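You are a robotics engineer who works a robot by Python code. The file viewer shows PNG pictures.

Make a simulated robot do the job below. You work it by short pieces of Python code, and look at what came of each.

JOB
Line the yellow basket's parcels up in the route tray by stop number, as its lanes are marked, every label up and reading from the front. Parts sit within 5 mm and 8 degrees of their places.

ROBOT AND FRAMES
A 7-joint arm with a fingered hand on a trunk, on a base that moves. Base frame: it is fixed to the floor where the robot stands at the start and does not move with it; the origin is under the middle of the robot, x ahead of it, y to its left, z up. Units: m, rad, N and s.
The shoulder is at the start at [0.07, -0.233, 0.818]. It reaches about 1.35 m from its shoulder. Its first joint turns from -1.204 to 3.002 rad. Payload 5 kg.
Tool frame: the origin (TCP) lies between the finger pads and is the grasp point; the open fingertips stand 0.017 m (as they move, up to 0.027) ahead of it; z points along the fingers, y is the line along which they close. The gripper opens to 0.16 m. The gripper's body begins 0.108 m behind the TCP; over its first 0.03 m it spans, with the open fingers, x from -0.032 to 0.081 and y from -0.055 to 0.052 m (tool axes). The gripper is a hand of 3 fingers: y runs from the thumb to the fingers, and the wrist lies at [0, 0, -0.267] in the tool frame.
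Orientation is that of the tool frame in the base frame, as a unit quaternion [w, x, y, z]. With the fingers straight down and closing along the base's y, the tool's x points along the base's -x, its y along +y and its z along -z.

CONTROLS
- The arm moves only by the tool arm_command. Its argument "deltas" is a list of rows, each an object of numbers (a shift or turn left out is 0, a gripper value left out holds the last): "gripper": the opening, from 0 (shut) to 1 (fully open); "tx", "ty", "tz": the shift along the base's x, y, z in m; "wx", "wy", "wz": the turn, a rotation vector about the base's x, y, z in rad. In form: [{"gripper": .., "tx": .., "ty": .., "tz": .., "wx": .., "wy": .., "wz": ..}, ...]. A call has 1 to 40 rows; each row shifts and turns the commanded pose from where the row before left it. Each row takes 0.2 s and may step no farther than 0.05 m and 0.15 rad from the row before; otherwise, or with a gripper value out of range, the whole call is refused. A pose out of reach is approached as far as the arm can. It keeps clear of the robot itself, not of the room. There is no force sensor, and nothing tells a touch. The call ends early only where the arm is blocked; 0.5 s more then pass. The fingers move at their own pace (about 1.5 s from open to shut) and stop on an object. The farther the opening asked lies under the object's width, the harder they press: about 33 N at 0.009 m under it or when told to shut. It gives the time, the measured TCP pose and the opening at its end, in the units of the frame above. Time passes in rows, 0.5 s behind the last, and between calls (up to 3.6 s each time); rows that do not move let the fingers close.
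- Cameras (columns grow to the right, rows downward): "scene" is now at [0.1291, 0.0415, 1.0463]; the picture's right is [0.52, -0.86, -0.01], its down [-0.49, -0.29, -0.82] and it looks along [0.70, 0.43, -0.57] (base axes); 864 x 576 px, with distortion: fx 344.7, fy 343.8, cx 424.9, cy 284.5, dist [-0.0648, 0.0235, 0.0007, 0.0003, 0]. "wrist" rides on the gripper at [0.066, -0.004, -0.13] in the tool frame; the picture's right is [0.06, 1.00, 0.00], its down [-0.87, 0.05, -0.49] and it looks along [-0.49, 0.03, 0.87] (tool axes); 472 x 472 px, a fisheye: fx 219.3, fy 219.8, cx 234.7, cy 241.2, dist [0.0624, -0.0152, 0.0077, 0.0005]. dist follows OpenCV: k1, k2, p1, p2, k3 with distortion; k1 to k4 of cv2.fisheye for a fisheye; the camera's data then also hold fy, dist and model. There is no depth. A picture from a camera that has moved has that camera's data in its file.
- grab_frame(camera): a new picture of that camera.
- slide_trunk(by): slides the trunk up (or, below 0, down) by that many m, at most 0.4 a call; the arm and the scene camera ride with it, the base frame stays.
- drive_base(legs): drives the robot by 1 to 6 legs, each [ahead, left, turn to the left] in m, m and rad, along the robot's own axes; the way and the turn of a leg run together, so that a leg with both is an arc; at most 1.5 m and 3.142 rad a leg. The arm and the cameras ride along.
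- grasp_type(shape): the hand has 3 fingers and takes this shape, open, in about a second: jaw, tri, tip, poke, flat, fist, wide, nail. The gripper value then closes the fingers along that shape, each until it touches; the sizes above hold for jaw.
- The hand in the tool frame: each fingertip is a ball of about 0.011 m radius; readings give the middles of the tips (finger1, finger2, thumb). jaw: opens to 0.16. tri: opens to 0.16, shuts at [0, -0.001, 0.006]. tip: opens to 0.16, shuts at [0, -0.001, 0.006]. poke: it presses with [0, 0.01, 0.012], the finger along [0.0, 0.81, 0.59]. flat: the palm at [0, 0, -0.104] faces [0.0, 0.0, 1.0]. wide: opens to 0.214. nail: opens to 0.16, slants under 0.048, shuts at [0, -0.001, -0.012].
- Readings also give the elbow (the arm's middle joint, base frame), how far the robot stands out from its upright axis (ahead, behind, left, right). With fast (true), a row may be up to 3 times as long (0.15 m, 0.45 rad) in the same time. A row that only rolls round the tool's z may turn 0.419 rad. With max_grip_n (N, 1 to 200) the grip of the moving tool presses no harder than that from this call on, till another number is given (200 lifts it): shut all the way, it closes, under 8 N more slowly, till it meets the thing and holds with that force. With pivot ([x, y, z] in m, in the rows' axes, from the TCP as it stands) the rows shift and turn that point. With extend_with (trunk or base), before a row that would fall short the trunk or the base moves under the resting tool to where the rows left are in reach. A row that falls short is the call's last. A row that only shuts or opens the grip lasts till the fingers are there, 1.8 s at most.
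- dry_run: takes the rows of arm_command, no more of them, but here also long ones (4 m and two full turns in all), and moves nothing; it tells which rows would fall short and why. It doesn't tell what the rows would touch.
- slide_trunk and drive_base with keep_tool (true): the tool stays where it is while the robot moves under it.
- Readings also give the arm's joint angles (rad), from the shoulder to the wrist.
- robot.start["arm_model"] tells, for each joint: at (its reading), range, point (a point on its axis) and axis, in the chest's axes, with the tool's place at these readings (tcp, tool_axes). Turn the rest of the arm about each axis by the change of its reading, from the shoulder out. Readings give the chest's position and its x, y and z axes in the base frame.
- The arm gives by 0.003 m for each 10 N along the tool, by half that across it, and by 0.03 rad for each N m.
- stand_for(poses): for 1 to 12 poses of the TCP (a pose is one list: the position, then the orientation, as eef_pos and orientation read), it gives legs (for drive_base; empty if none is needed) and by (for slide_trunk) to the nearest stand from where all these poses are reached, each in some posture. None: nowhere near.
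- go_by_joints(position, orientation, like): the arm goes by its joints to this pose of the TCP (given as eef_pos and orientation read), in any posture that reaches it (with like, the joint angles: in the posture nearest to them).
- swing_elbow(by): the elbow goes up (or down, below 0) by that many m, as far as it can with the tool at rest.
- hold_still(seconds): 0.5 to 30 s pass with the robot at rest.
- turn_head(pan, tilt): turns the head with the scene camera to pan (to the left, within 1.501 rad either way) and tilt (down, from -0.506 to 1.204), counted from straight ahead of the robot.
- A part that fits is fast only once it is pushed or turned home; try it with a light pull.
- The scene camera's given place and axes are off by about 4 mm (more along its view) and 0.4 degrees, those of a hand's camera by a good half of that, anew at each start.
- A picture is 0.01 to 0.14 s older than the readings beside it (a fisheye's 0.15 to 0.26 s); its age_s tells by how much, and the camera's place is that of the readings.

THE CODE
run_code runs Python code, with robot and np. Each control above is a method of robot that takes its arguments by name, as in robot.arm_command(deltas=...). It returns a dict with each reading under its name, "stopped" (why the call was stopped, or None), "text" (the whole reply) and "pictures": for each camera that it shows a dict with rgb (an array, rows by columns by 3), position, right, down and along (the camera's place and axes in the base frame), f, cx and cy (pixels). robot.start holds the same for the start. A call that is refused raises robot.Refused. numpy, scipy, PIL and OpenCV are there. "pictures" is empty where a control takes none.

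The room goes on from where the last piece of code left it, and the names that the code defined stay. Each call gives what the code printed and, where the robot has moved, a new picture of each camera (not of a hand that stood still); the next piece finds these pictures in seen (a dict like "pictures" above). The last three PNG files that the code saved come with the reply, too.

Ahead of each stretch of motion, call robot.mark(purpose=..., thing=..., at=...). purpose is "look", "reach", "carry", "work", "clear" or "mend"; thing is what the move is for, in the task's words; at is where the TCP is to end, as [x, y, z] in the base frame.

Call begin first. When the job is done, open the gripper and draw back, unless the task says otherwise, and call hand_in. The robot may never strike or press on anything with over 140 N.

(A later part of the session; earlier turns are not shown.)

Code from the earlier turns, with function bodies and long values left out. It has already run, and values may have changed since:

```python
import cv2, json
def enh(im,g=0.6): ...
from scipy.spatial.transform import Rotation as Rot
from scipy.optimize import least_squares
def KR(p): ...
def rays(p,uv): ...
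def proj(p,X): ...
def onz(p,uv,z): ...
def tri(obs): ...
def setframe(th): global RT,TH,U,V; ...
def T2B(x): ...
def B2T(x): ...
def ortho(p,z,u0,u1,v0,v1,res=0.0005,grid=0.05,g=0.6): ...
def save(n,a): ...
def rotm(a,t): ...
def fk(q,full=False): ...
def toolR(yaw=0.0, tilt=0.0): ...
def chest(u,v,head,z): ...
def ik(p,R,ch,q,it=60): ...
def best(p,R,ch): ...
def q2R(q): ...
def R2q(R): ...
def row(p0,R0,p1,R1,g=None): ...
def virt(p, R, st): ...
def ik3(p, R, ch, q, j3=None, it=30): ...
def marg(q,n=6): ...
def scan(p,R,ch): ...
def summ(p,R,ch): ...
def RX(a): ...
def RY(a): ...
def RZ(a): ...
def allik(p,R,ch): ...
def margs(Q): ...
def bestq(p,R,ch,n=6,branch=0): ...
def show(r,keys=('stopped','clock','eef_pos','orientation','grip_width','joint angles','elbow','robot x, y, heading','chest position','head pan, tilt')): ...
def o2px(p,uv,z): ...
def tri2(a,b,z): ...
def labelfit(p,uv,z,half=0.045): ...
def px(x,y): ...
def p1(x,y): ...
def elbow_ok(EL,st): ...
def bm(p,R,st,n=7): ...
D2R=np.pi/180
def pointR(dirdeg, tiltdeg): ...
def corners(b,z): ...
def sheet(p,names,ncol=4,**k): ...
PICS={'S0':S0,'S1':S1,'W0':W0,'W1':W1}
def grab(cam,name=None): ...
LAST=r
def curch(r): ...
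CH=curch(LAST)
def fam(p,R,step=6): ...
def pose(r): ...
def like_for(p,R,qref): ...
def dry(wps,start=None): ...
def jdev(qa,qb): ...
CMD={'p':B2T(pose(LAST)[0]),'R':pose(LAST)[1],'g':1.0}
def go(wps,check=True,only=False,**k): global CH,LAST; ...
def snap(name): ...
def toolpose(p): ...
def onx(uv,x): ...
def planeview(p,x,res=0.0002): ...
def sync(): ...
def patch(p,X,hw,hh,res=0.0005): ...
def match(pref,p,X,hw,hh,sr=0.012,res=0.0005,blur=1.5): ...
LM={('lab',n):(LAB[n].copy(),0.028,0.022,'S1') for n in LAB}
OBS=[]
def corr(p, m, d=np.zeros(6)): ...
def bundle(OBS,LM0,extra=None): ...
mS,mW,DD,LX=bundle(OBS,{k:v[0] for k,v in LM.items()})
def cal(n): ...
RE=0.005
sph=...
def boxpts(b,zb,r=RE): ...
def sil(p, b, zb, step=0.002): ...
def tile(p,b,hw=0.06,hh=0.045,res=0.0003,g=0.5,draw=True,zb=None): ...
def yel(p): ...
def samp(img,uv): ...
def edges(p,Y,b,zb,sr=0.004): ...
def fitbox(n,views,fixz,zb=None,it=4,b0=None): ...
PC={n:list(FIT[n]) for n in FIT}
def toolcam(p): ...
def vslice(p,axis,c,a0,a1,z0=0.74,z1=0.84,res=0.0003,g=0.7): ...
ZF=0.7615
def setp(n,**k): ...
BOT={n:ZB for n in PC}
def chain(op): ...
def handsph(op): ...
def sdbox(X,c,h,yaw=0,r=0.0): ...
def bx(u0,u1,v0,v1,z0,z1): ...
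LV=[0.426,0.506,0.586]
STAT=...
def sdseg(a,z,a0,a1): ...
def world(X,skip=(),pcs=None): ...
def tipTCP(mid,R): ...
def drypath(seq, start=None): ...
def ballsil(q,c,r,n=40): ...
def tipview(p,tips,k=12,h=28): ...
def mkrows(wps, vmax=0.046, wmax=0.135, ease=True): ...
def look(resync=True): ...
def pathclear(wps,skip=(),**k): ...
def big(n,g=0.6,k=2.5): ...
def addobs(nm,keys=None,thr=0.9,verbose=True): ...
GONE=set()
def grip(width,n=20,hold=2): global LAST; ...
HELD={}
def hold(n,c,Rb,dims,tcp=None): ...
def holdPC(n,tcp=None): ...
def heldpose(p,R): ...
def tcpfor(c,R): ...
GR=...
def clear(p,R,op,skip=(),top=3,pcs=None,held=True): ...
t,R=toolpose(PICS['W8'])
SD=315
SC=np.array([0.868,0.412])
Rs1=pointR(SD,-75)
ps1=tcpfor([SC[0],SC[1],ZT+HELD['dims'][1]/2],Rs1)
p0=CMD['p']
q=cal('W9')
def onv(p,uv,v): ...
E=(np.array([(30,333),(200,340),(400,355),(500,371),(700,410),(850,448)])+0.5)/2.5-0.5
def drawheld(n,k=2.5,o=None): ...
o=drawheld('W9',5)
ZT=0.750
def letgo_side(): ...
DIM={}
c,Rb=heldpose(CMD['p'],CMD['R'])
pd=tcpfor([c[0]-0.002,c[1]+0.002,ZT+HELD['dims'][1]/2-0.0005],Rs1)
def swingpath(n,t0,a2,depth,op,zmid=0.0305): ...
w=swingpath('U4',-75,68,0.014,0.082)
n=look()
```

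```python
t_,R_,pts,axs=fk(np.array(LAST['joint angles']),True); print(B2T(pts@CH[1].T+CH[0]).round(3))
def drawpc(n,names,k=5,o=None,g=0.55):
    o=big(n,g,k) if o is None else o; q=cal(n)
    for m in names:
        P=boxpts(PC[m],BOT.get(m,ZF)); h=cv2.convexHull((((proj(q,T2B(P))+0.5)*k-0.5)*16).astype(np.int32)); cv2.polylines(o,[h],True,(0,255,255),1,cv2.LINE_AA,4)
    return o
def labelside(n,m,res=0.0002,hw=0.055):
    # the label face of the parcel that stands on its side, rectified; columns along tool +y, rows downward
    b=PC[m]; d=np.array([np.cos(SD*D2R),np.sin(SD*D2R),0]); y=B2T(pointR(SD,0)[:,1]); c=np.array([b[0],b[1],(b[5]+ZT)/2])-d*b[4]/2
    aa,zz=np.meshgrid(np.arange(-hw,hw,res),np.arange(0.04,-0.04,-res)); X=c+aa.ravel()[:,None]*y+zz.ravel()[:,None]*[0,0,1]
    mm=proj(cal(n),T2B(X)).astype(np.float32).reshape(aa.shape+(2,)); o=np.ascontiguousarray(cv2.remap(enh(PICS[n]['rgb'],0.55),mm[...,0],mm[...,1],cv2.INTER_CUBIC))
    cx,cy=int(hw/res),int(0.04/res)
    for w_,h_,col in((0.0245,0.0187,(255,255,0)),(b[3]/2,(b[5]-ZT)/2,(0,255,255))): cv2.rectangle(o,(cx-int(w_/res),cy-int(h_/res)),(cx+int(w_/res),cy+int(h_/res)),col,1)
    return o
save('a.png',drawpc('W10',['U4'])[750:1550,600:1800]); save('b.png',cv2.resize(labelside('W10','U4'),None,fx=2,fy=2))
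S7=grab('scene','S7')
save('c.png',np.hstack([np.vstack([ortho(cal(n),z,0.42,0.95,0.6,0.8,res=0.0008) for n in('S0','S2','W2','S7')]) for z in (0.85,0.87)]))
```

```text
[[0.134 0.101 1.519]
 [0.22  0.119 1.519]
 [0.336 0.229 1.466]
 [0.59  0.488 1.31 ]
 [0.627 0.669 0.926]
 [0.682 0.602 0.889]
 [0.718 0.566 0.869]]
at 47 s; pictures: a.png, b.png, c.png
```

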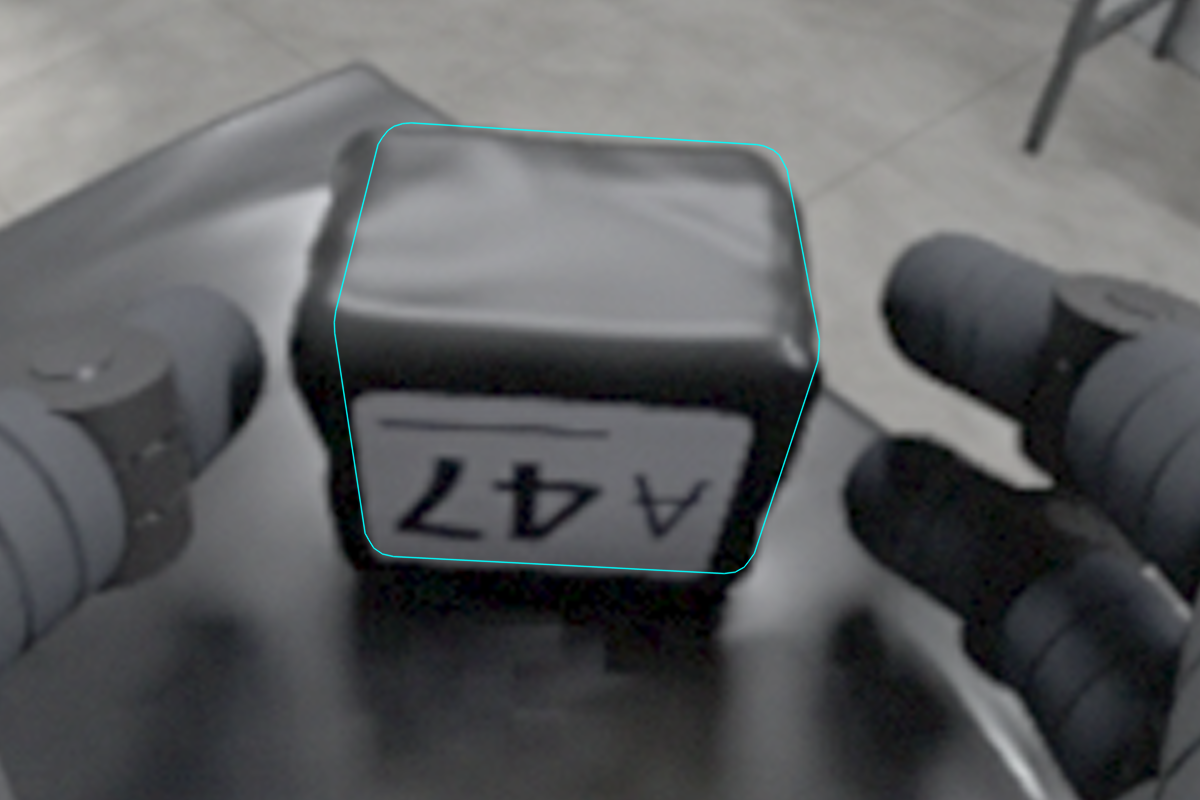

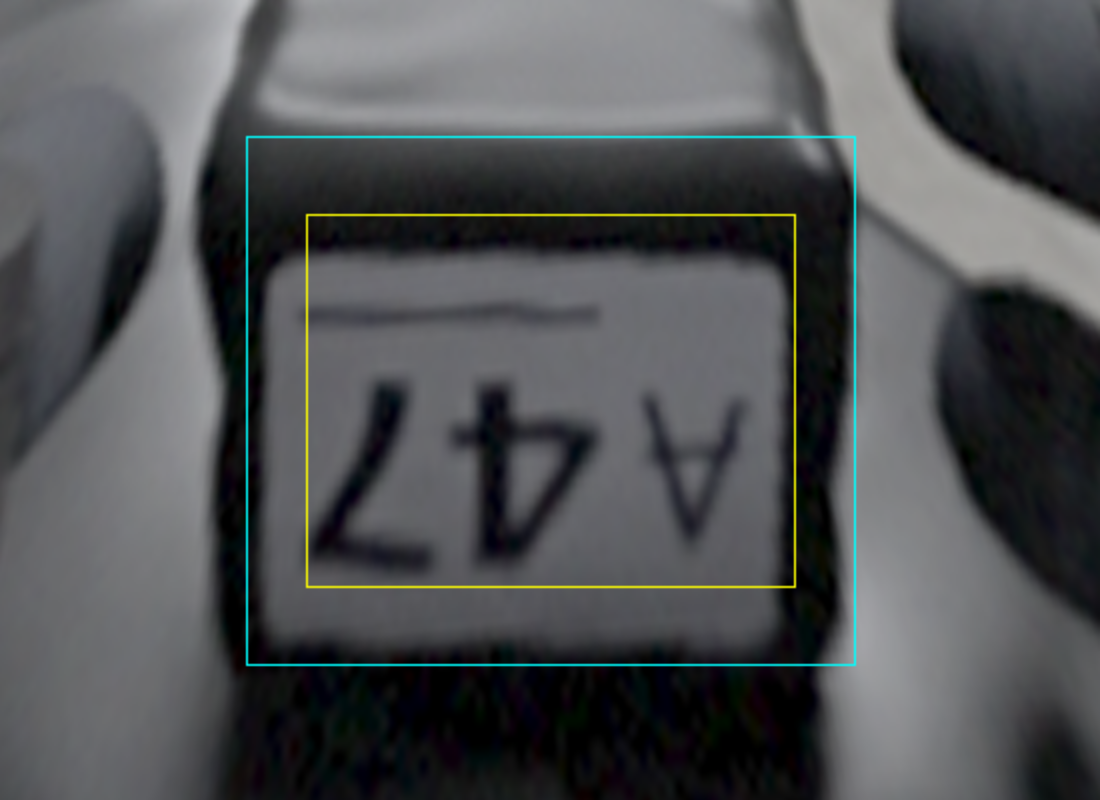

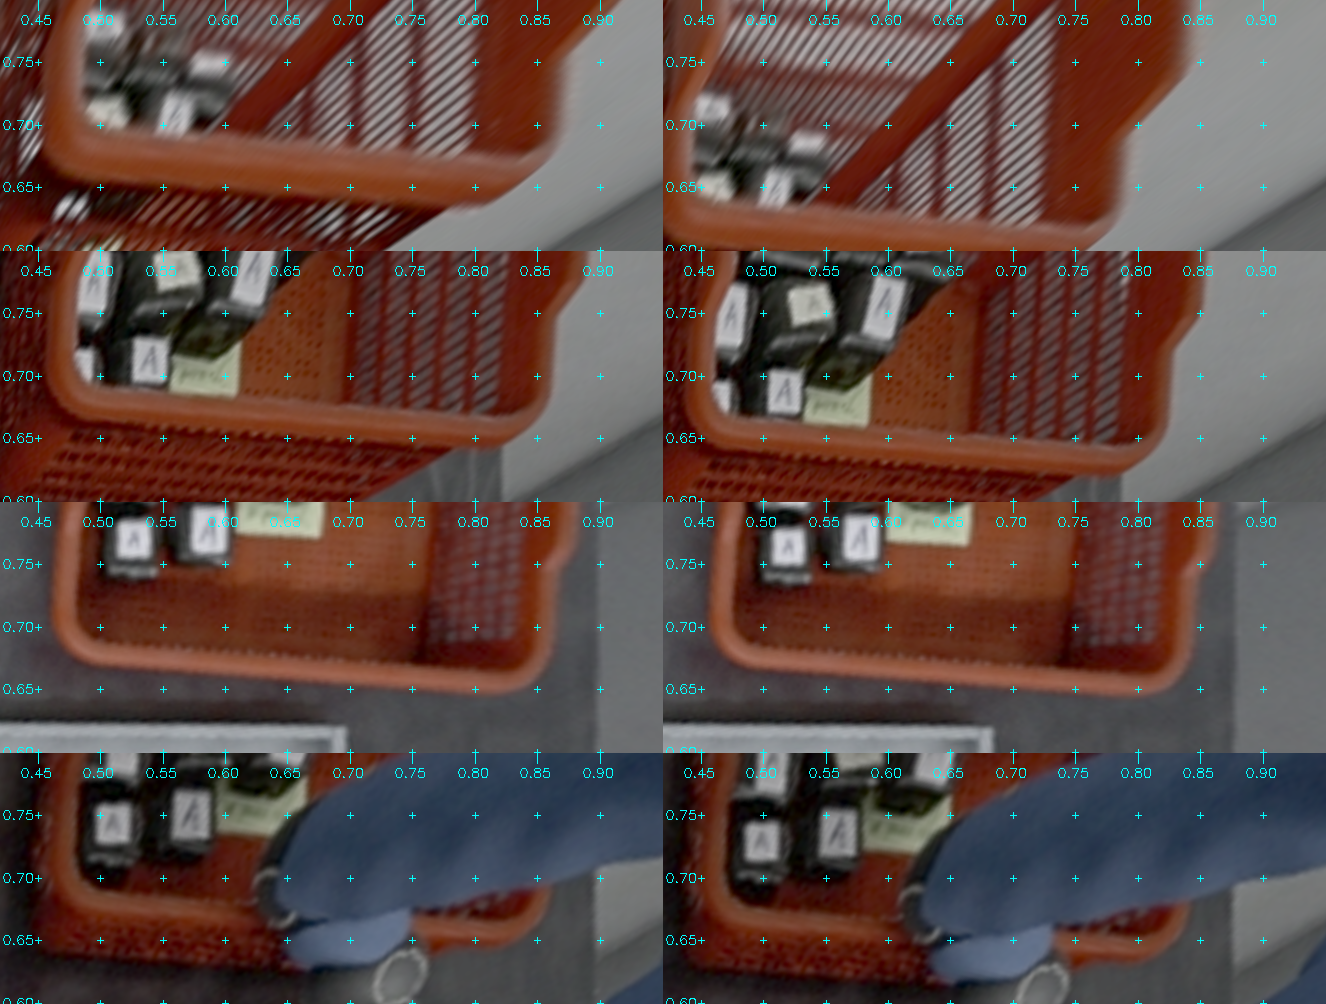

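```python
LW,LH=0.0495,0.0375
def labedges(q,img,c,Rl,w,h,sr=0.003):
    # edge points of a white label (centre c, axes Rl) in picture pixels, with the side each lies on
    out=[]; ts=np.arange(-sr,sr+1e-9,0.00015)
    for ax,sg,hl,hn in((0,1,h,w),(0,-1,h,w),(1,1,w,h),(1,-1,w,h)):
        for a in np.linspace(-0.38,0.38,12)*hl:
            P=c+Rl[:,1-ax]*a+np.outer(sg*(hn/2+ts),Rl[:,ax]); uv=proj(q,T2B(P)); pr=samp(img,uv[None])[0]
            d=-np.gradient(pr); hi=pr[:len(pr)//2].max(); lo=pr[len(pr)//2:].min()
            if hi<1.45*lo or hi<LABMIN[0]*np.percentile(samp(img,proj(q,T2B(c+np.outer(np.linspace(-0.4,0.4,30)*w,Rl[:,0])+0.42*h*Rl[:,1]*-np.sign(1)))[None])[0],85): continue
            k=np.argmax(d)
            if k<3 or k>len(ts)-4: continue
            ww=np.maximum(d-0.5*d[k],0); ww[np.abs(np.arange(len(ts))-k)>9]=0; t=(ww*np.arange(len(ts))).sum()/ww.sum()
            out.append((np.array([np.interp(t,np.arange(len(ts)),uv[:,0]),np.interp(t,np.arange(len(ts)),uv[:,1])]),ax,sg))
    return out
LABMIN=[0.8]
def labfit(views,c0,R0,free,srs=(0.005,0.003,0.002),size=None):
    # free: sigmas for shift (label axes), turn (label axes), width, height
    c0=np.array(c0,float); x=np.zeros(8); sig=np.array(free,float); w0,h0=size or (LW,LH)
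    un=lambda x:(c0+R0@x[:3],R0@Rot.from_rotvec(x[3:6]).as_matrix(),w0+x[6],h0+x[7])
    for sr in srs:
        data=[]
        for n in views:
            q=cal(n); img=PICS[n]['rgb'].astype(np.float32).min(2); E=labedges(q,img,*un(x),sr=sr)
            if E: data.append((B2T(q['position']),B2T(rays(q,[e[0] for e in E])),np.array([e[1] for e in E]),np.array([e[2] for e in E])))
        def f(x):
            c,Rl,w,h=un(x); r=[x/sig]
            for o,d,ax,sg in data:
                t=((c-o)@Rl[:,2])/(d@Rl[:,2]); P=(o+d*t[:,None]-c)@Rl
                e=(P[np.arange(len(P)),ax]*sg-np.where(ax==0,w,h)/2)/0.0003; r.append(e/(1+e**2)**0.375)
            return np.concatenate(r)
        o=least_squares(f,x,x_scale=sig); x=o.x
    c,Rl,w,h=un(x); nn=[[int(((d[2]==a)&(d[3]==g)).sum()) for a in(0,1) for g in(1,-1)] for d in data]
    return c,Rl,w,h,nn
X=LX[('lab',30)]
for vs in (['W6','W7','W8'],['W7','W8']):
    c,Rl,w,h,nn=labfit(vs,X,np.eye(3),[.003,.003,.003,.001,.001,.05,.002,.002]); print('30',c,Rot.from_matrix(Rl).as_rotvec()/D2R,w,h,nn)
for m in (2,54,21):
    c,Rl,w,h,nn=labfit(['W5','W6'],LX[('lab',m)],rotm([0,0,1],PC[m][2]*D2R),[.003,.003,.003,.001,.001,.05,.002,.002]); print(m,c,Rot.from_matrix(Rl).as_rotvec()/D2R,w,h,nn)
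def sideaxes():
    d=np.array([np.cos(SD*D2R),np.sin(SD*D2R),0]); y=B2T(pointR(SD,0)[:,1]); return np.c_[y,[0,0,1],-d],d
Rl0,dS=sideaxes(); b=PC['U4']; c0=np.array([b[0],b[1],(b[5]+ZT)/2])-dS*b[4]/2
c,Rl,w,h,nn=labfit(['W10'],c0+Rl0@[-0.002,0,0.003],Rl0,[.005,.005,.005,.002,.05,.002,1e-5,1e-5]); print(np.linalg.det(Rl0),'47',(c-c0)@Rl0*1000,c,Rot.from_matrix(Rl0.T@Rl).as_rotvec()/D2R,nn)
# floor holes
for X,a,b_ in (((-0.212,0.50),'W7','W8'),((-0.212,0.535),'W7','W8'),((-0.022,0.53),'W6','W5'),((0.045,0.50),'W6','W5'),((-0.125,0.50),'W6','W7'),((-0.125,0.50),'W6','W8')):
    sc=[]
    for z in np.arange(0.746,0.762,0.0005):
        A=patch(cal(a),[X[0],X[1],z],0.012,0.012,0.0004); B=patch(cal(b_),[X[0],X[1],z],0.012,0.012,0.0004)
        A=A-cv2.GaussianBlur(A,(0,0),5); B=B-cv2.GaussianBlur(B,(0,0),5); sc.append((np.corrcoef(A.ravel(),B.ravel())[0,1],z))
    print(X,a,b_,np.round(max(sc),4))
```

```text
30 [-0.2427  0.4631  0.802 ] [ 0.0001  0.0146 -0.886 ] 0.04899830444354183 0.0366306448163466 [[12, 12, 12, 12], [12, 12, 12, 11], [12, 12, 12, 12]]
30 [-0.2419  0.4643  0.8053] [ 0.0012  0.0005 -1.0236] 0.04830088058966895 0.03581949138885977 [[12, 12, 12, 12], [12, 12, 12, 12]]
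2 [0.0237 0.5328 0.7923] [ 0.0002  0.0206 -3.7635] 0.04882912318422674 0.03667906690208208 [[12, 12, 12, 12], [12, 12, 12, 12]]
54 [0.1129 0.5316 0.7964] [0.0002 0.0096 3.2854] 0.04890274170905903 0.03670816920102773 [[12, 12, 12, 12], [12, 12, 12, 12]]
21 [0.099  0.4605 0.7984] [0.0004 0.0194 0.0115] 0.04867742897006783 0.036536855658582876 [[12, 12, 12, 12], [12, 12, 12, 12]]
0.9999999999999999 47 [-2.9398 -1.0341  2.9749] [0.8547 0.4327 0.7755] [ 0.0576 -0.4278 -0.037 ] [[12, 12, 12, 11]]
(-0.212, 0.5) W7 W8 [0.6845 0.762 ]
(-0.212, 0.535) W7 W8 [0.2622 0.746 ]
(-0.022, 0.53) W6 W5 [0.1913 0.7605]
(0.045, 0.5) W6 W5 [0.3736 0.754 ]
(-0.125, 0.5) W6 W7 [0.0519 0.746 ]
(-0.125, 0.5) W6 W8 [0.0975 0.746 ]
at 47 s; pictures: none, as the robot has not moved
```

```python
LW,LH=0.0488,0.0367; ZB=0.7525; STAT['bfloor']=bx(-0.312,0.166,0.422,0.714,ZT,ZB); STAT['red']=bx(0.46,0.865,0.65,0.98,ZT,0.853)
for n in PC:
    if n!='U4': BOT[n]=ZB
def fitside(n,m,guess=(0,0,0)):
    Rl0,dS=sideaxes(); b=PC[m]; c0=np.array([b[0],b[1],(b[5]+ZT)/2])-dS*b[4]/2
    c,Rl,w,h,nn=labfit([n],c0+Rl0@np.array(guess),Rl0,[.005,.005,.005,.002,.05,.002,1e-5,1e-5])
    print('label off (side, up, nearer) mm',((c-c0)@Rl0*1000).round(1),'centre',c.round(4),'turn',(Rot.from_matrix(Rl0.T@Rl).as_rotvec()/D2R).round(1),nn); return c,Rl
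c,Rl=fitside('W10','U4',(-0.003,0,0.003))
def regrasp_pose(c,depth,a2,dz=0.0035):
    R=pointR(SD,a2); return tipTCP(np.array([c[0],c[1],ZT+0.0265+dz])+dS*depth,R),R
pg,R=regrasp_pose(c,0.014,68); print((pg-CMD['p'])*1000)
robot.mark(purpose='reach',thing='parcel 47',at=T2B(pg).round(3).tolist())
go([(pg,R,0.070)],ease=False); r=grip(0.052); n=look()
H=0.0485; PC['U4']=[*(c+dS*H/2)[:2],SD-270,0.061,H,ZT+0.053]
c,Rl=fitside(n,'U4')
save('b.png',drawpc(n,['U4'])[750:1550,600:1800])
```

```text
label off (side, up, nearer) mm [-2.9  0.9  4.4] centre [0.8538 0.4336 0.7774] turn [ 0.  -0.2 -0. ] [[12, 12, 12, 11]]
[ 3.4538  1.9498 -3.1625]
t 48.3 rows 1 at [0.8622 0.4274 0.7832] err mm [ 2.4 -0.2  1. ] deg [ 0.1  0.1 -0.1] grip 0.0695 q [ 1.01  0.94 -2.36  0.98 -1.46 -0.09 -0.3 ] elbow [0.59 0.48 1.31] 
t 49.4 grip 0.0585 tips [[0.0146, 0.0397, 0.006], [-0.0151, 0.0401, 0.0054], [-0.0001, -0.0405, 0.005]] 
W11 tcp by camera [0.8606 0.4278 0.7823] off mm [0.7 0.3 0.1] deg [ 0.02 -0.03 -0.17]
label off (side, up, nearer) mm [-2.4  1.  -0.6] centre [0.8559 0.4349 0.7775] turn [ 0.  -0.6 -0. ] [[12, 12, 12, 11]]
at 49 s; pictures: scene, wrist, b.png
```

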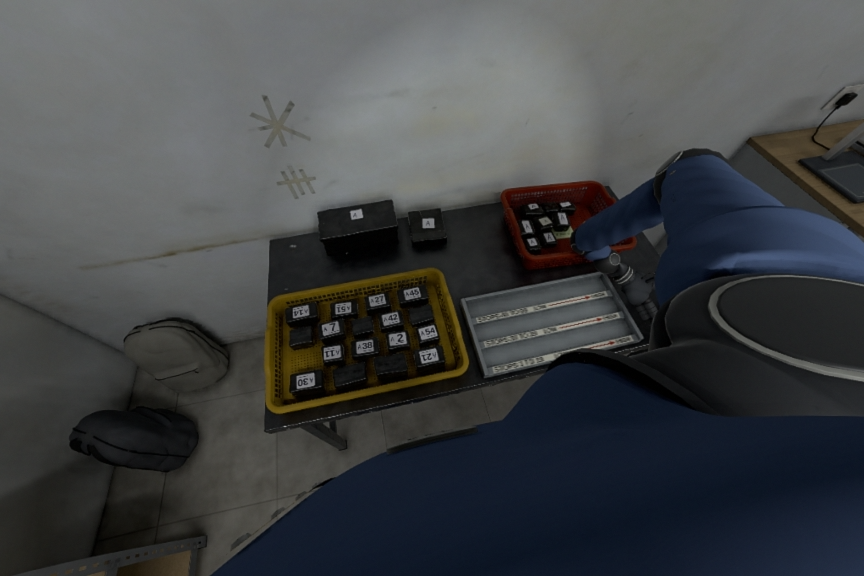

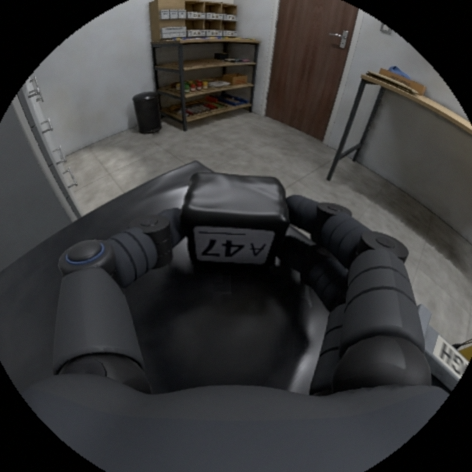

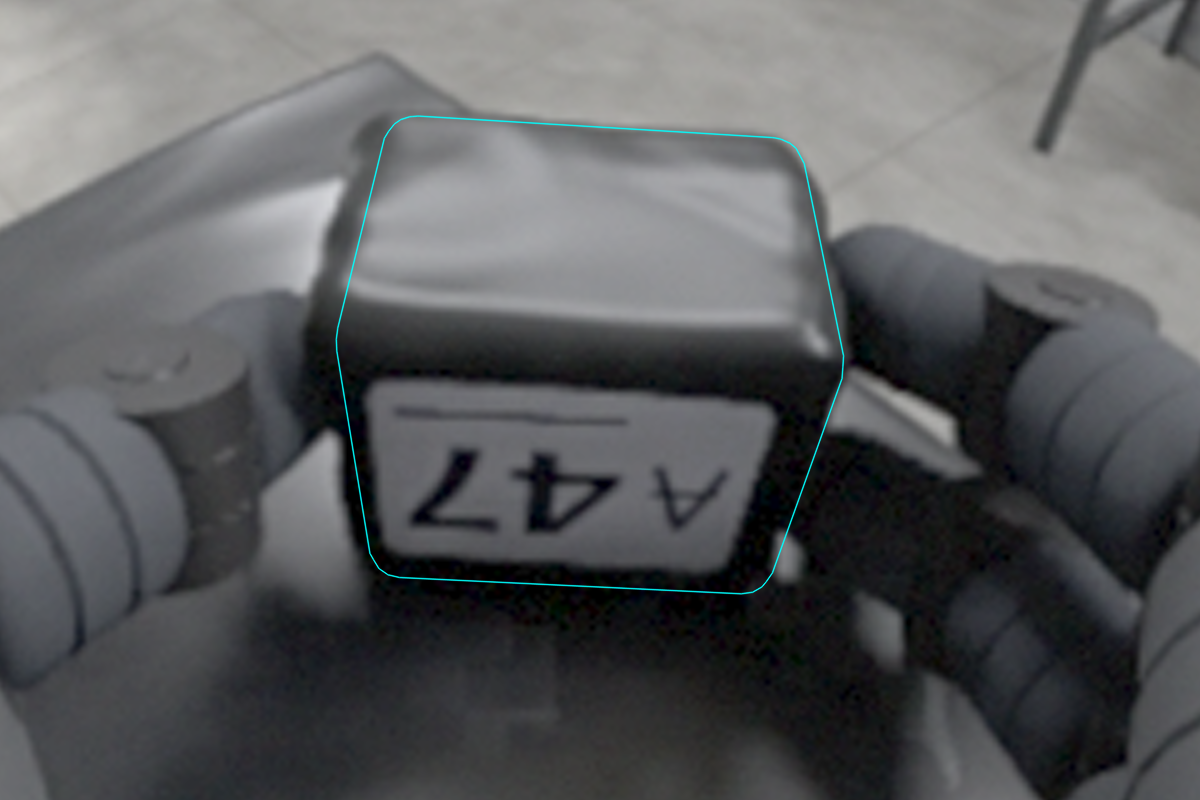

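```python
ZS=0.7738
def strips(n,us=None,z=None,verbose=True):
    # middle (v) of each white strip, seen in picture n, along u
    z=ZS if z is None else z
    q=cal(n); img=PICS[n]['rgb'].astype(np.float32); Y=img[...,0]-0.55*img[...,2]; out={}
    for i,v0 in enumerate((0.3855,0.466,0.5465)):
        for u in (np.arange(0.27,0.71,0.01) if us is None else us):
            vs=np.arange(v0-0.016,v0+0.016,0.0002); uv=proj(q,T2B(np.c_[np.full(len(vs),u),vs,np.full(len(vs),z)]))
            if n[0]=='W' and (np.hypot(*(uv-[235,241]).T).max()>250 or uv.min()<2 or uv.max()>469): continue
            pr=np.mean([samp(Y,proj(q,T2B(np.c_[np.full(len(vs),u+du),vs,np.full(len(vs),z)]))[None])[0] for du in(-0.003,0,0.003)],0)
            d=np.gradient(pr); lo=np.abs(vs-(v0-0.009))<0.005; hi=np.abs(vs-(v0+0.009))<0.005
            a=np.argmax(np.where(lo,d,-9)); b=np.argmax(np.where(hi,-d,-9)); bl=samp(img[...,2],uv[None])[0]; rr=samp(img[...,0],uv[None])[0]
            if d[a]>0.5 and -d[b]>0.5 and 0.016<vs[b]-vs[a]<0.0205 and np.median(rr[a:b]-bl[a:b])>2:
                cen=lambda k,sg:(lambda w:(w*vs).sum()/w.sum())(np.maximum(sg*d-0.5*sg*d[k],0)*(np.abs(vs-vs[k])<0.002))
                out.setdefault(i,[]).append((u,(cen(a,1)+cen(b,-1))/2,cen(b,-1)-cen(a,1)))
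    if verbose:
        for i,o in out.items():
            o=np.array(o)
            if len(o)>=3:
                k=np.polyfit(o[:,0]-o[:,0].mean(),o[:,1],1); print(n,'strip',i,'u %.2f-%.2f n %d  v %.4f at u %.2f slope %.4f width %.4f'%(o[0,0],o[-1,0],len(o),np.median(o[:,1]),o[:,0].mean(),k[0],np.median(o[:,2])))
    return out
for n in ('W4','W5'): strips(n)
def holdside(m,new,c,dims,flipread):
    # parcel axes: x along reading direction, y = text up, z = label normal
    Rl0,dS=sideaxes(); Rb=Rl0@(np.diag([-1,-1,1.]) if flipread else np.eye(3)); PC.pop(m)
    hold(new,np.array([c[0],c[1],(c[2]+ZT+0.0265)/2])+dS*dims[2]/2,Rb,dims)
def Rfor(yaw=0.):  # tool orientation that sets the held parcel level, reading from the front
    return RT@rotm([0,0,1],yaw*D2R)@HELD['R'].T
def dirtilt(R):
    y=B2T(R[:,1]); d=np.degrees(np.arctan2(y[1],y[0]))+90; x0=B2T(pointR(d,0)[:,0]); z=B2T(R[:,2]); return round(d%360,1),round(np.degrees(np.arctan2(z@x0,-z[2])),1)
holdside('U4',47,c,(0.061,0.053,0.0485),True)
Rf=Rfor(); print(dirtilt(Rf))
pf=tcpfor([0.53,LV[2],ZF+HELD['dims'][2]/2],Rf); print(pf,clear(pf,Rf,0.066,held=False))
p0=CMD['p']
w=[(p0+[0,0,0.025],pointR(SD,65),None,0.02),(p0+[-0.05,0.02,0.08],pointR(SD-5,38),None),(pf+[0.03,0,0.075],pointR(273,-16),None),(pf+[0,0,0.05],Rf,None),(pf+[0,0,0.02],Rf,None,0.025)]
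print(pathclear(w))
robot.mark(purpose='carry',thing='parcel 47',at=T2B(pf).round(3).tolist())
go(w); n=look(); strips(n); addobs(n,thr=0.85)
save('b.png',drawheld(n)); save('a.png',ortho(cal(n),ZS,0.35,0.75,0.44,0.66,res=0.0003,grid=0.02))
```

```text
W4 strip 0 u 0.35-0.67 n 32  v 0.3849 at u 0.51 slope -0.0072 width 0.0196
W4 strip 1 u 0.27-0.70 n 41  v 0.4659 at u 0.49 slope -0.0070 width 0.0188
W4 strip 2 u 0.27-0.70 n 40  v 0.5456 at u 0.49 slope -0.0069 width 0.0187
W5 strip 1 u 0.27-0.53 n 23  v 0.4664 at u 0.41 slope -0.0078 width 0.0187
W5 strip 2 u 0.27-0.65 n 36  v 0.5457 at u 0.47 slope -0.0069 width 0.0185
held 47 centre in tool mm [ 1.1 -1.7 16.8] dims [0.061  0.053  0.0485]
(np.float64(270.0), np.float64(-22.0))
[0.5283 0.5807 0.8017] [(9.7, 'div3', 'f10'), (13.4, 'back', 'f20'), (18.1, 'trayfloor', 'f10')]
([(2.5, 'back', 'held', 17), (6.3, 'table', 'held', 0), (9.0, 'div3', 'held', 17), (10.8, 'red', 'wrist', 0)], 18)
t 53.5 rows 18 at [0.5301 0.5803 0.8218] err mm [ 1.8 -0.4  0.1] deg [-0.  -0.2 -0.1] grip 0.0584 q [ 1.24  1.55 -2.19  1.99 -0.28 -0.5   0.32] elbow [0.76 0.26 1.48] 
W12 tcp by camera [0.5302 0.5812 0.8209] off mm [ 1.9  0.5 -0.8] deg [-0.03 -0.06 -0.02]
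W12 strip 2 u 0.32-0.70 n 36  v 0.5450 at u 0.52 slope -0.0063 width 0.0171
W12  ('LOW', 1) 0.98 [2.4 1. ]; ('LOW', 2) 0.93 [ 2.  -0.9]; ('arrow', 2) 0.94 [-0.4 -0.6]; ('R', 2) 0.94 [-1.8 -0.5];
at 53 s; pictures: scene, wrist, b.png, a.png
```

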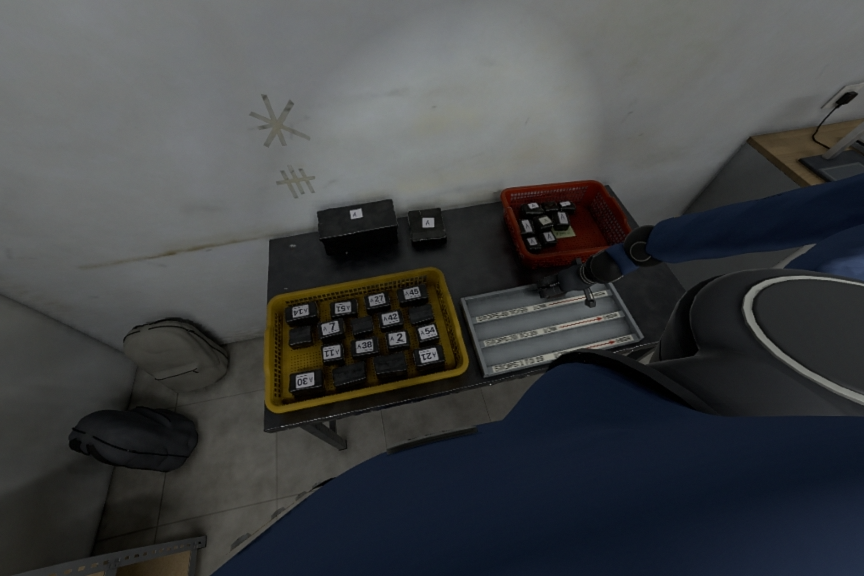

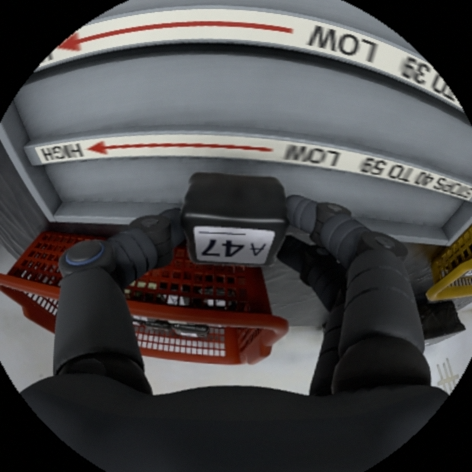

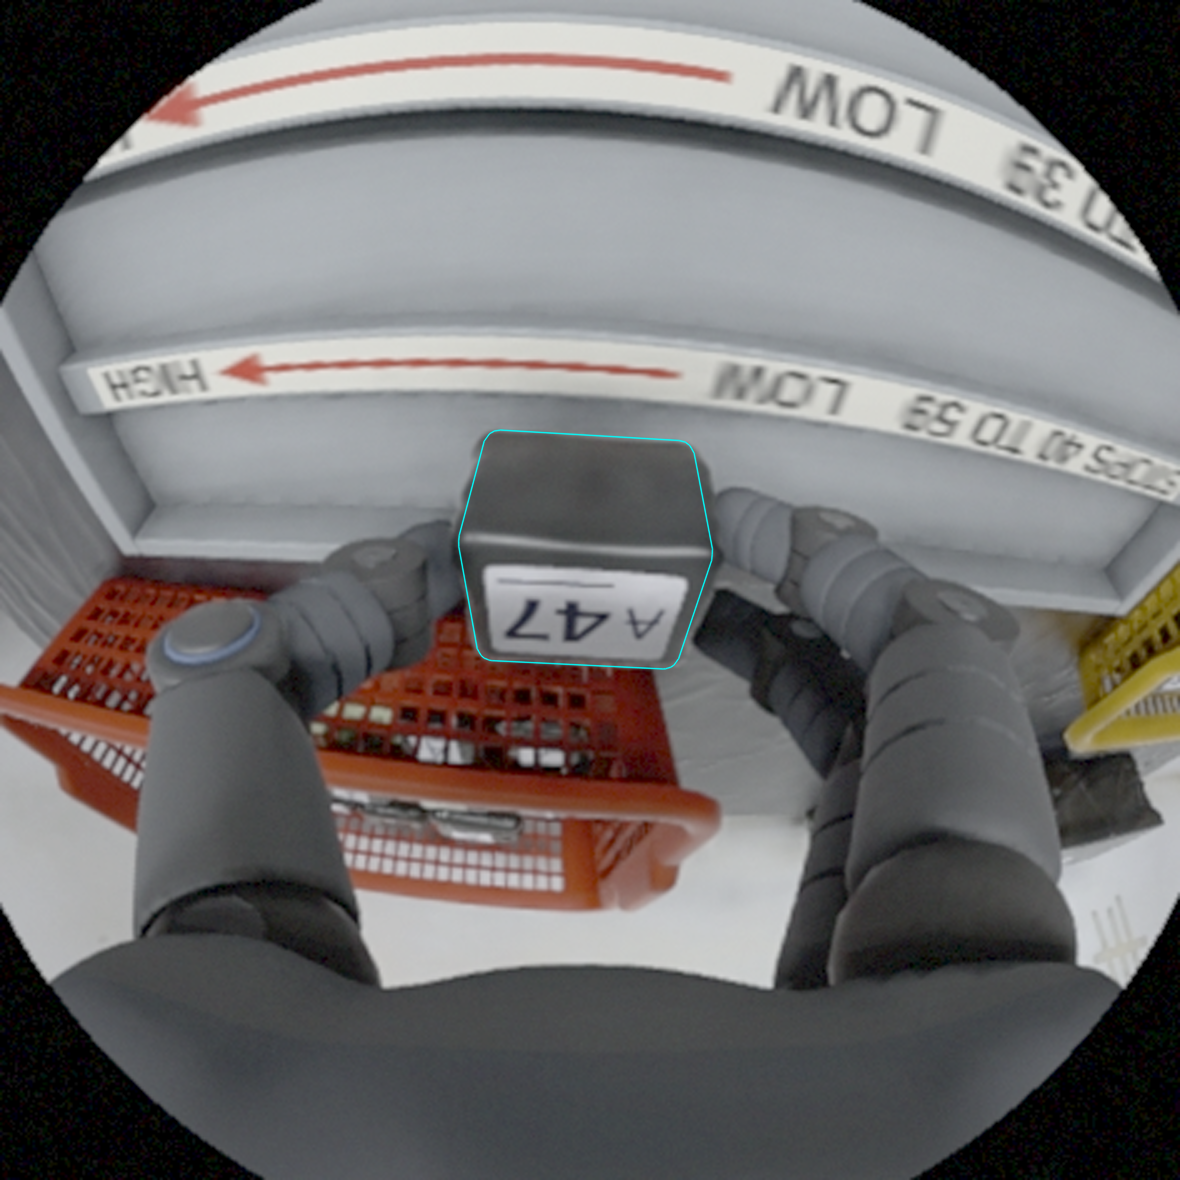

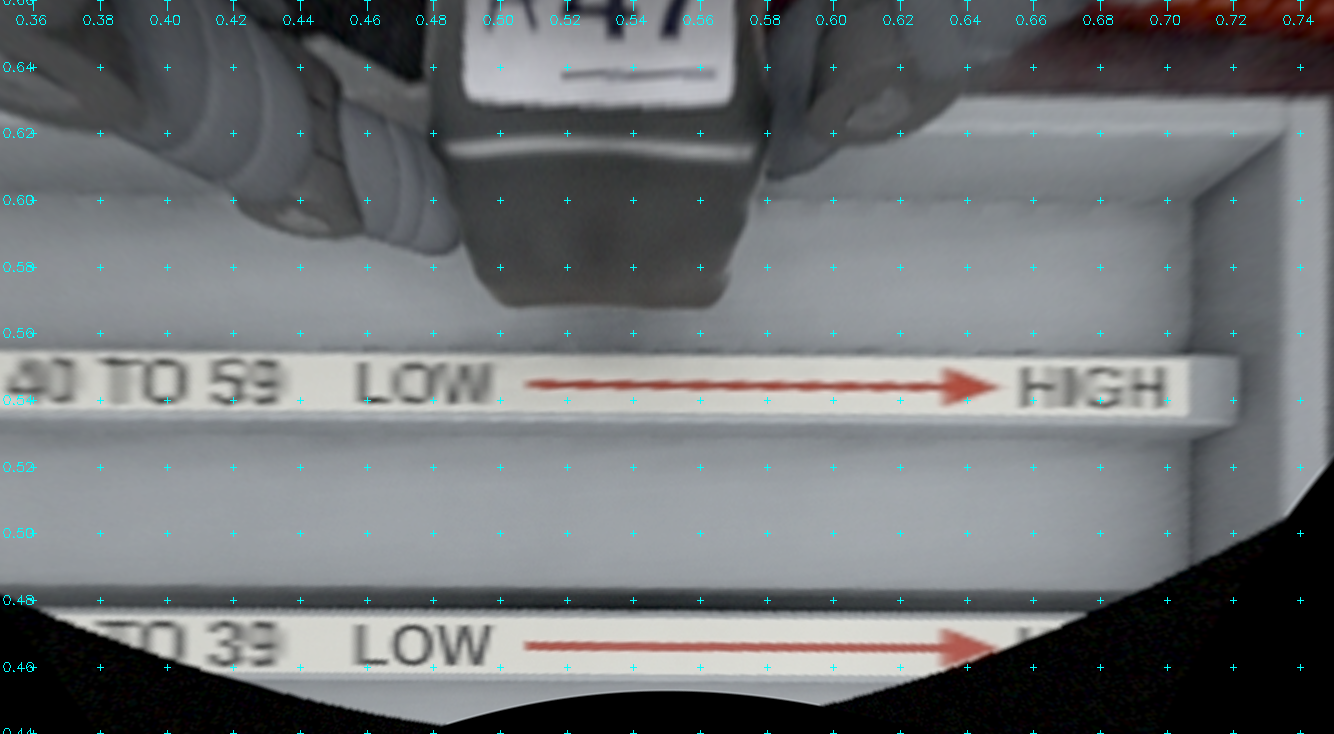

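```python
addobs('W8',thr=0.9)
# add the red arrows' tails as sharp marks
for i,v in enumerate((0.385,0.4658,0.5455)): LM[('tail',i)]=(np.array([0.508,v,0.772]),0.016,0.012,'W4'); LX[('tail',i)]=LM[('tail',i)][0].copy()
for nm in ('W4','W5','W12','W2'): addobs(nm,keys=[('tail',i) for i in range(3)],thr=0.9)
mS,mW,DD,LX=bundle(OBS,LX)
for n in DD: print(n,(DD[n]*1000).round(1))
for k in LX: print(k,LX[k])
```

```text
W8  ('lab', 27) 0.96 [1.5 2.1]; ('lab', 38) 0.96 [0.5 1. ]; ('lab', 30) 0.93 [-1.2  0.4];
W4  ('tail', 0) 1.00 [0.7 1.1]; ('tail', 1) 1.00 [0.9 0.5]; ('tail', 2) 1.00 [ 1.1 -0.1];
W5  ('tail', 1) 0.99 [3.  0.1]; ('tail', 2) 0.96 [ 2.9 -0.5];
W12  ('tail', 1) 0.99 [2.3 1. ]; ('tail', 2) 0.94 [ 2.3 -0.9];
W2  ('tail', 0) 0.95 [10.1  0.4]; ('tail', 1) 0.97 [ 2.8 -0.3]; ('tail', 2) 0.93 [ 2.8 -1.1];
rms 0.52 mS [ 0.3 -2.  -0.5 -1.5  2.9  5.2] +- [1.7 1.4 1.5 1.7 1.3 1.4] 
mW [-0.5  0.9  2.2 -0.6 -0.7  1.9] +- [1.6 1.1 1.5 1.7 1.2 1.3] lm sd [1.7 1.4 1.4]
S0 [-0.  -0.1  0.1 -0.1 -0.4  1. ]
S1 [ 0.  -0.1  0.1  0.2  0.5 -0.2]
S2 [ 0.   0.2 -0.1 -0.2 -0.3  0.2]
S3 [ 0.  -0.  -0.1  0.   0.5 -0.5]
W12 [ 0.7  0.7 -1.3  0.1  0.2  1. ]
W2 [ 0.5  0.8 -0.4  0.  -1.2  0.2]
W4 [-0.7 -1.3  1.1  0.4 -1.   0.7]
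W5 [-0.  -0.2  0.1 -0.8  2.3  0.6]
W6 [-0.3  0.4  0.1 -0.6 -0.1  0.2]
W7 [ 0.5 -0.1  0.2  0.8 -0.3 -1.9]
W8 [-0.7 -0.2  0.2  0.1 -0.1 -0.3]
('lab', 14) [-0.2481  0.686   0.7975]
('lab', 51) [-0.1217  0.6771  0.7828]
('lab', 27) [-0.0151  0.6775  0.7903]
('lab', 45) [0.0953 0.6757 0.7919]
('lab', 7) [-0.1626  0.6073  0.8008]
('lab', 42) [0.0148 0.6055 0.7881]
('lab', 11) [-0.168   0.5362  0.7891]
('lab', 38) [-0.0734  0.5347  0.7866]
('lab', 2) [0.0233 0.5347 0.7922]
('lab', 54) [0.1126 0.5335 0.796 ]
('lab', 30) [-0.2424  0.4648  0.8029]
('lab', 21) [0.0987 0.4623 0.7981]
('L', 0) [0.2758 0.3851 0.7731]
('LOW', 0) [0.4754 0.3886 0.7732]
('arrow', 0) [0.6444 0.3882 0.7718]
('R', 0) [0.7016 0.383  0.7715]
('L', 1) [0.2794 0.4694 0.7737]
('LOW', 1) [0.476  0.4689 0.773 ]
('arrow', 1) [0.6445 0.4686 0.7719]
('R', 1) [0.6996 0.4683 0.7718]
('L', 2) [0.2795 0.5493 0.7735]
('LOW', 2) [0.4759 0.5489 0.7729]
('arrow', 2) [0.645  0.5487 0.7721]
('R', 2) [0.7    0.5487 0.7717]
('tail', 0) [0.5098 0.3892 0.7849]
('tail', 1) [0.5093 0.4677 0.7729]
('tail', 2) [0.5094 0.5461 0.7727]
at 53 s; pictures: none, as the robot has not moved
```

```python
OBS=[o for o in OBS if not(o[0]=='W2' and o[1]==('tail',0))]; LX.pop(('tail',0)); LM.pop(('tail',0))
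def bundle(OBS,LM0):
    names=sorted({o[0] for o in OBS}); ks=[k for k in LM0 if sum(o[1]==k for o in OBS)>=2]
    by={n:[(ks.index(k),uv) for nm,k,uv in OBS if nm==n and k in ks] for n in names}; ti=[i for i,k in enumerate(ks) if k[0]!='lab']
    x0=np.r_[np.zeros(12+6*len(names)),np.concatenate([LM0[k] for k in ks])]
    def f(x):
        mS,mW=x[:6],x[6:12]; D=x[12:12+6*len(names)].reshape(-1,6); XT=x[12+6*len(names):].reshape(-1,3); X=T2B(XT); r=[]
        for i,n in enumerate(names):
            if not by[n]: continue
            q=corr(PICS[n],mS if n[0]=='S' else mW,D[i]); idx=[a for a,_ in by[n]]
            e=(proj(q,X[idx])-np.array([b for _,b in by[n]])).ravel()/(0.2 if n[0]=='S' or n=='W2' else 0.35)
            r.append(e/(1+(e/3)**2)**0.25)
        r+=[mS/[0.003,0.003,0.005,0.005,0.005,0.005],mW/[0.001,0.0012,0.003,0.003,0.003,0.003],(D/[0.0006,0.0006,0.0006,0.0015,0.0015,0.0015]).ravel(),(XT[ti,2]-XT[ti,2].mean())/0.0001]
        return np.concatenate(r)
    o=least_squares(f,x0,x_scale=0.001); x=o.x
    sd=np.sqrt(np.diag(np.linalg.inv(o.jac.T@o.jac)))
    D=dict(zip(names,x[12:12+6*len(names)].reshape(-1,6)))
    print('rms',np.sqrt(np.mean(o.fun**2)).round(2),'mS',(x[:6]*1000).round(1),'\nmW',(x[6:12]*1000).round(1),'+-',(sd[6:12]*1000).round(1),'lm sd',(sd[-3:]*1000).round(1))
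    out=dict(LM0); out.update(zip(ks,x[12+6*len(names):].reshape(-1,3)))
    return x[:6],x[6:12],D,out
mS,mW,DD,LX=bundle(OBS,LX)
for n in DD: print(n,(DD[n]*1000).round(1))
for k in LX: print(k,LX[k])
ZS=float(np.mean([LX[k][2] for k in LX if k[0]!='lab'])); print('ZS',ZS)
for n in ('W4','W5','W12'): strips(n)
def heldlabel(n):
    t,R=toolpose(PICS[n]); c,Rb=heldpose(t,R); c0=c+Rb[:,2]*HELD['dims'][2]/2
    c1,Rl,w,h,nn=labfit([n],c0,Rb,[.004,.004,.004,.02,.02,.05,1e-5,1e-5],srs=(0.004,0.002,0.0015))
    print('label at',c1.round(4),'off model mm',((c1-c0)*1000).round(1),'turn deg',(Rot.from_matrix(Rl).as_rotvec()/D2R).round(1),nn); return c1,Rl
c1,Rl=heldlabel('W12')
save('a.png',np.vstack([vslice(cal(n),'v',0.62 if n!='W5' else 0.33,0.44,0.65,0.745,0.795,res=0.00015) for n in ('S0','W4','W5','W12')]))
```

```text
rms 0.5 mS [ 0.3 -1.6  0.6 -1.   2.6  3.2] 
mW [-0.2  1.1  3.6 -0.7 -1.4  0.3] +- [0.9 0.8 1.3 1.5 1.1 1.2] lm sd [1.  1.2 1.2]
S0 [ 0.  -0.1  0.1 -0.3 -0.3  0.3]
S1 [-0.  -0.   0.1  0.1  0.1 -0.1]
S2 [-0.   0.1 -0.  -0.   0.   0.1]
S3 [-0.  -0.1 -0.2  0.1  0.4 -0.1]
W12 [ 0.5  0.9 -1.2 -0.2  0.3  0.4]
W2 [ 0.5  0.9 -0.6 -0.1 -1.2  0.8]
W4 [-0.5 -1.1  1.   0.3 -1.2  0.6]
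W5 [-0.  -0.1  0.1 -0.7  2.   0.2]
W6 [-0.4  0.   0.2 -0.4 -0.1 -0.3]
W7 [ 0.4 -0.1  0.3  0.8  0.1 -1.5]
W8 [-0.7 -0.2  0.4  0.2 -0.  -0.1]
('lab', 14) [-0.2485  0.6867  0.7955]
('lab', 51) [-0.1219  0.6779  0.7812]
('lab', 27) [-0.0152  0.6785  0.7888]
('lab', 45) [0.0952 0.6766 0.7908]
('lab', 7) [-0.1629  0.608   0.799 ]
('lab', 42) [0.0147 0.6065 0.7868]
('lab', 11) [-0.1681  0.5369  0.7873]
('lab', 38) [-0.0734  0.5354  0.7851]
('lab', 2) [0.0234 0.5355 0.7909]
('lab', 54) [0.1127 0.5343 0.7949]
('lab', 30) [-0.2425  0.4653  0.801 ]
('lab', 21) [0.099  0.4632 0.7969]
('L', 0) [0.2761 0.3861 0.7725]
('LOW', 0) [0.4757 0.3898 0.7726]
('arrow', 0) [0.6437 0.3894 0.7725]
('R', 0) [0.7006 0.3842 0.7725]
('L', 1) [0.2797 0.4705 0.7725]
('LOW', 1) [0.4762 0.4702 0.7725]
('arrow', 1) [0.6437 0.4697 0.7725]
('R', 1) [0.6989 0.4695 0.7725]
('L', 2) [0.2797 0.5504 0.7726]
('LOW', 2) [0.4759 0.5501 0.7725]
('arrow', 2) [0.6443 0.5498 0.7725]
('R', 2) [0.6991 0.5497 0.7725]
('tail', 1) [0.5095 0.469  0.7725]
('tail', 2) [0.5095 0.5473 0.7725]
ZS 0.7725318590193392
W4 strip 0 u 0.35-0.66 n 31  v 0.3876 at u 0.51 slope -0.0073 width 0.0197
W4 strip 1 u 0.27-0.70 n 42  v 0.4687 at u 0.49 slope -0.0067 width 0.0188
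W4 strip 2 u 0.27-0.70 n 42  v 0.5484 at u 0.49 slope -0.0066 width 0.0190
W5 strip 1 u 0.27-0.53 n 25  v 0.4693 at u 0.41 slope -0.0072 width 0.0187
W5 strip 2 u 0.27-0.65 n 36  v 0.5487 at u 0.47 slope -0.0062 width 0.0186
W12 strip 2 u 0.31-0.70 n 39  v 0.5486 at u 0.51 slope -0.0059 width 0.0174
label at [0.5309 0.5878 0.8306] off model mm [-1.   1.3  1.4] turn deg [-0.1 -0.  -0.8] [[3, 3, 0, 12]]
at 53 s; pictures: a.png
```

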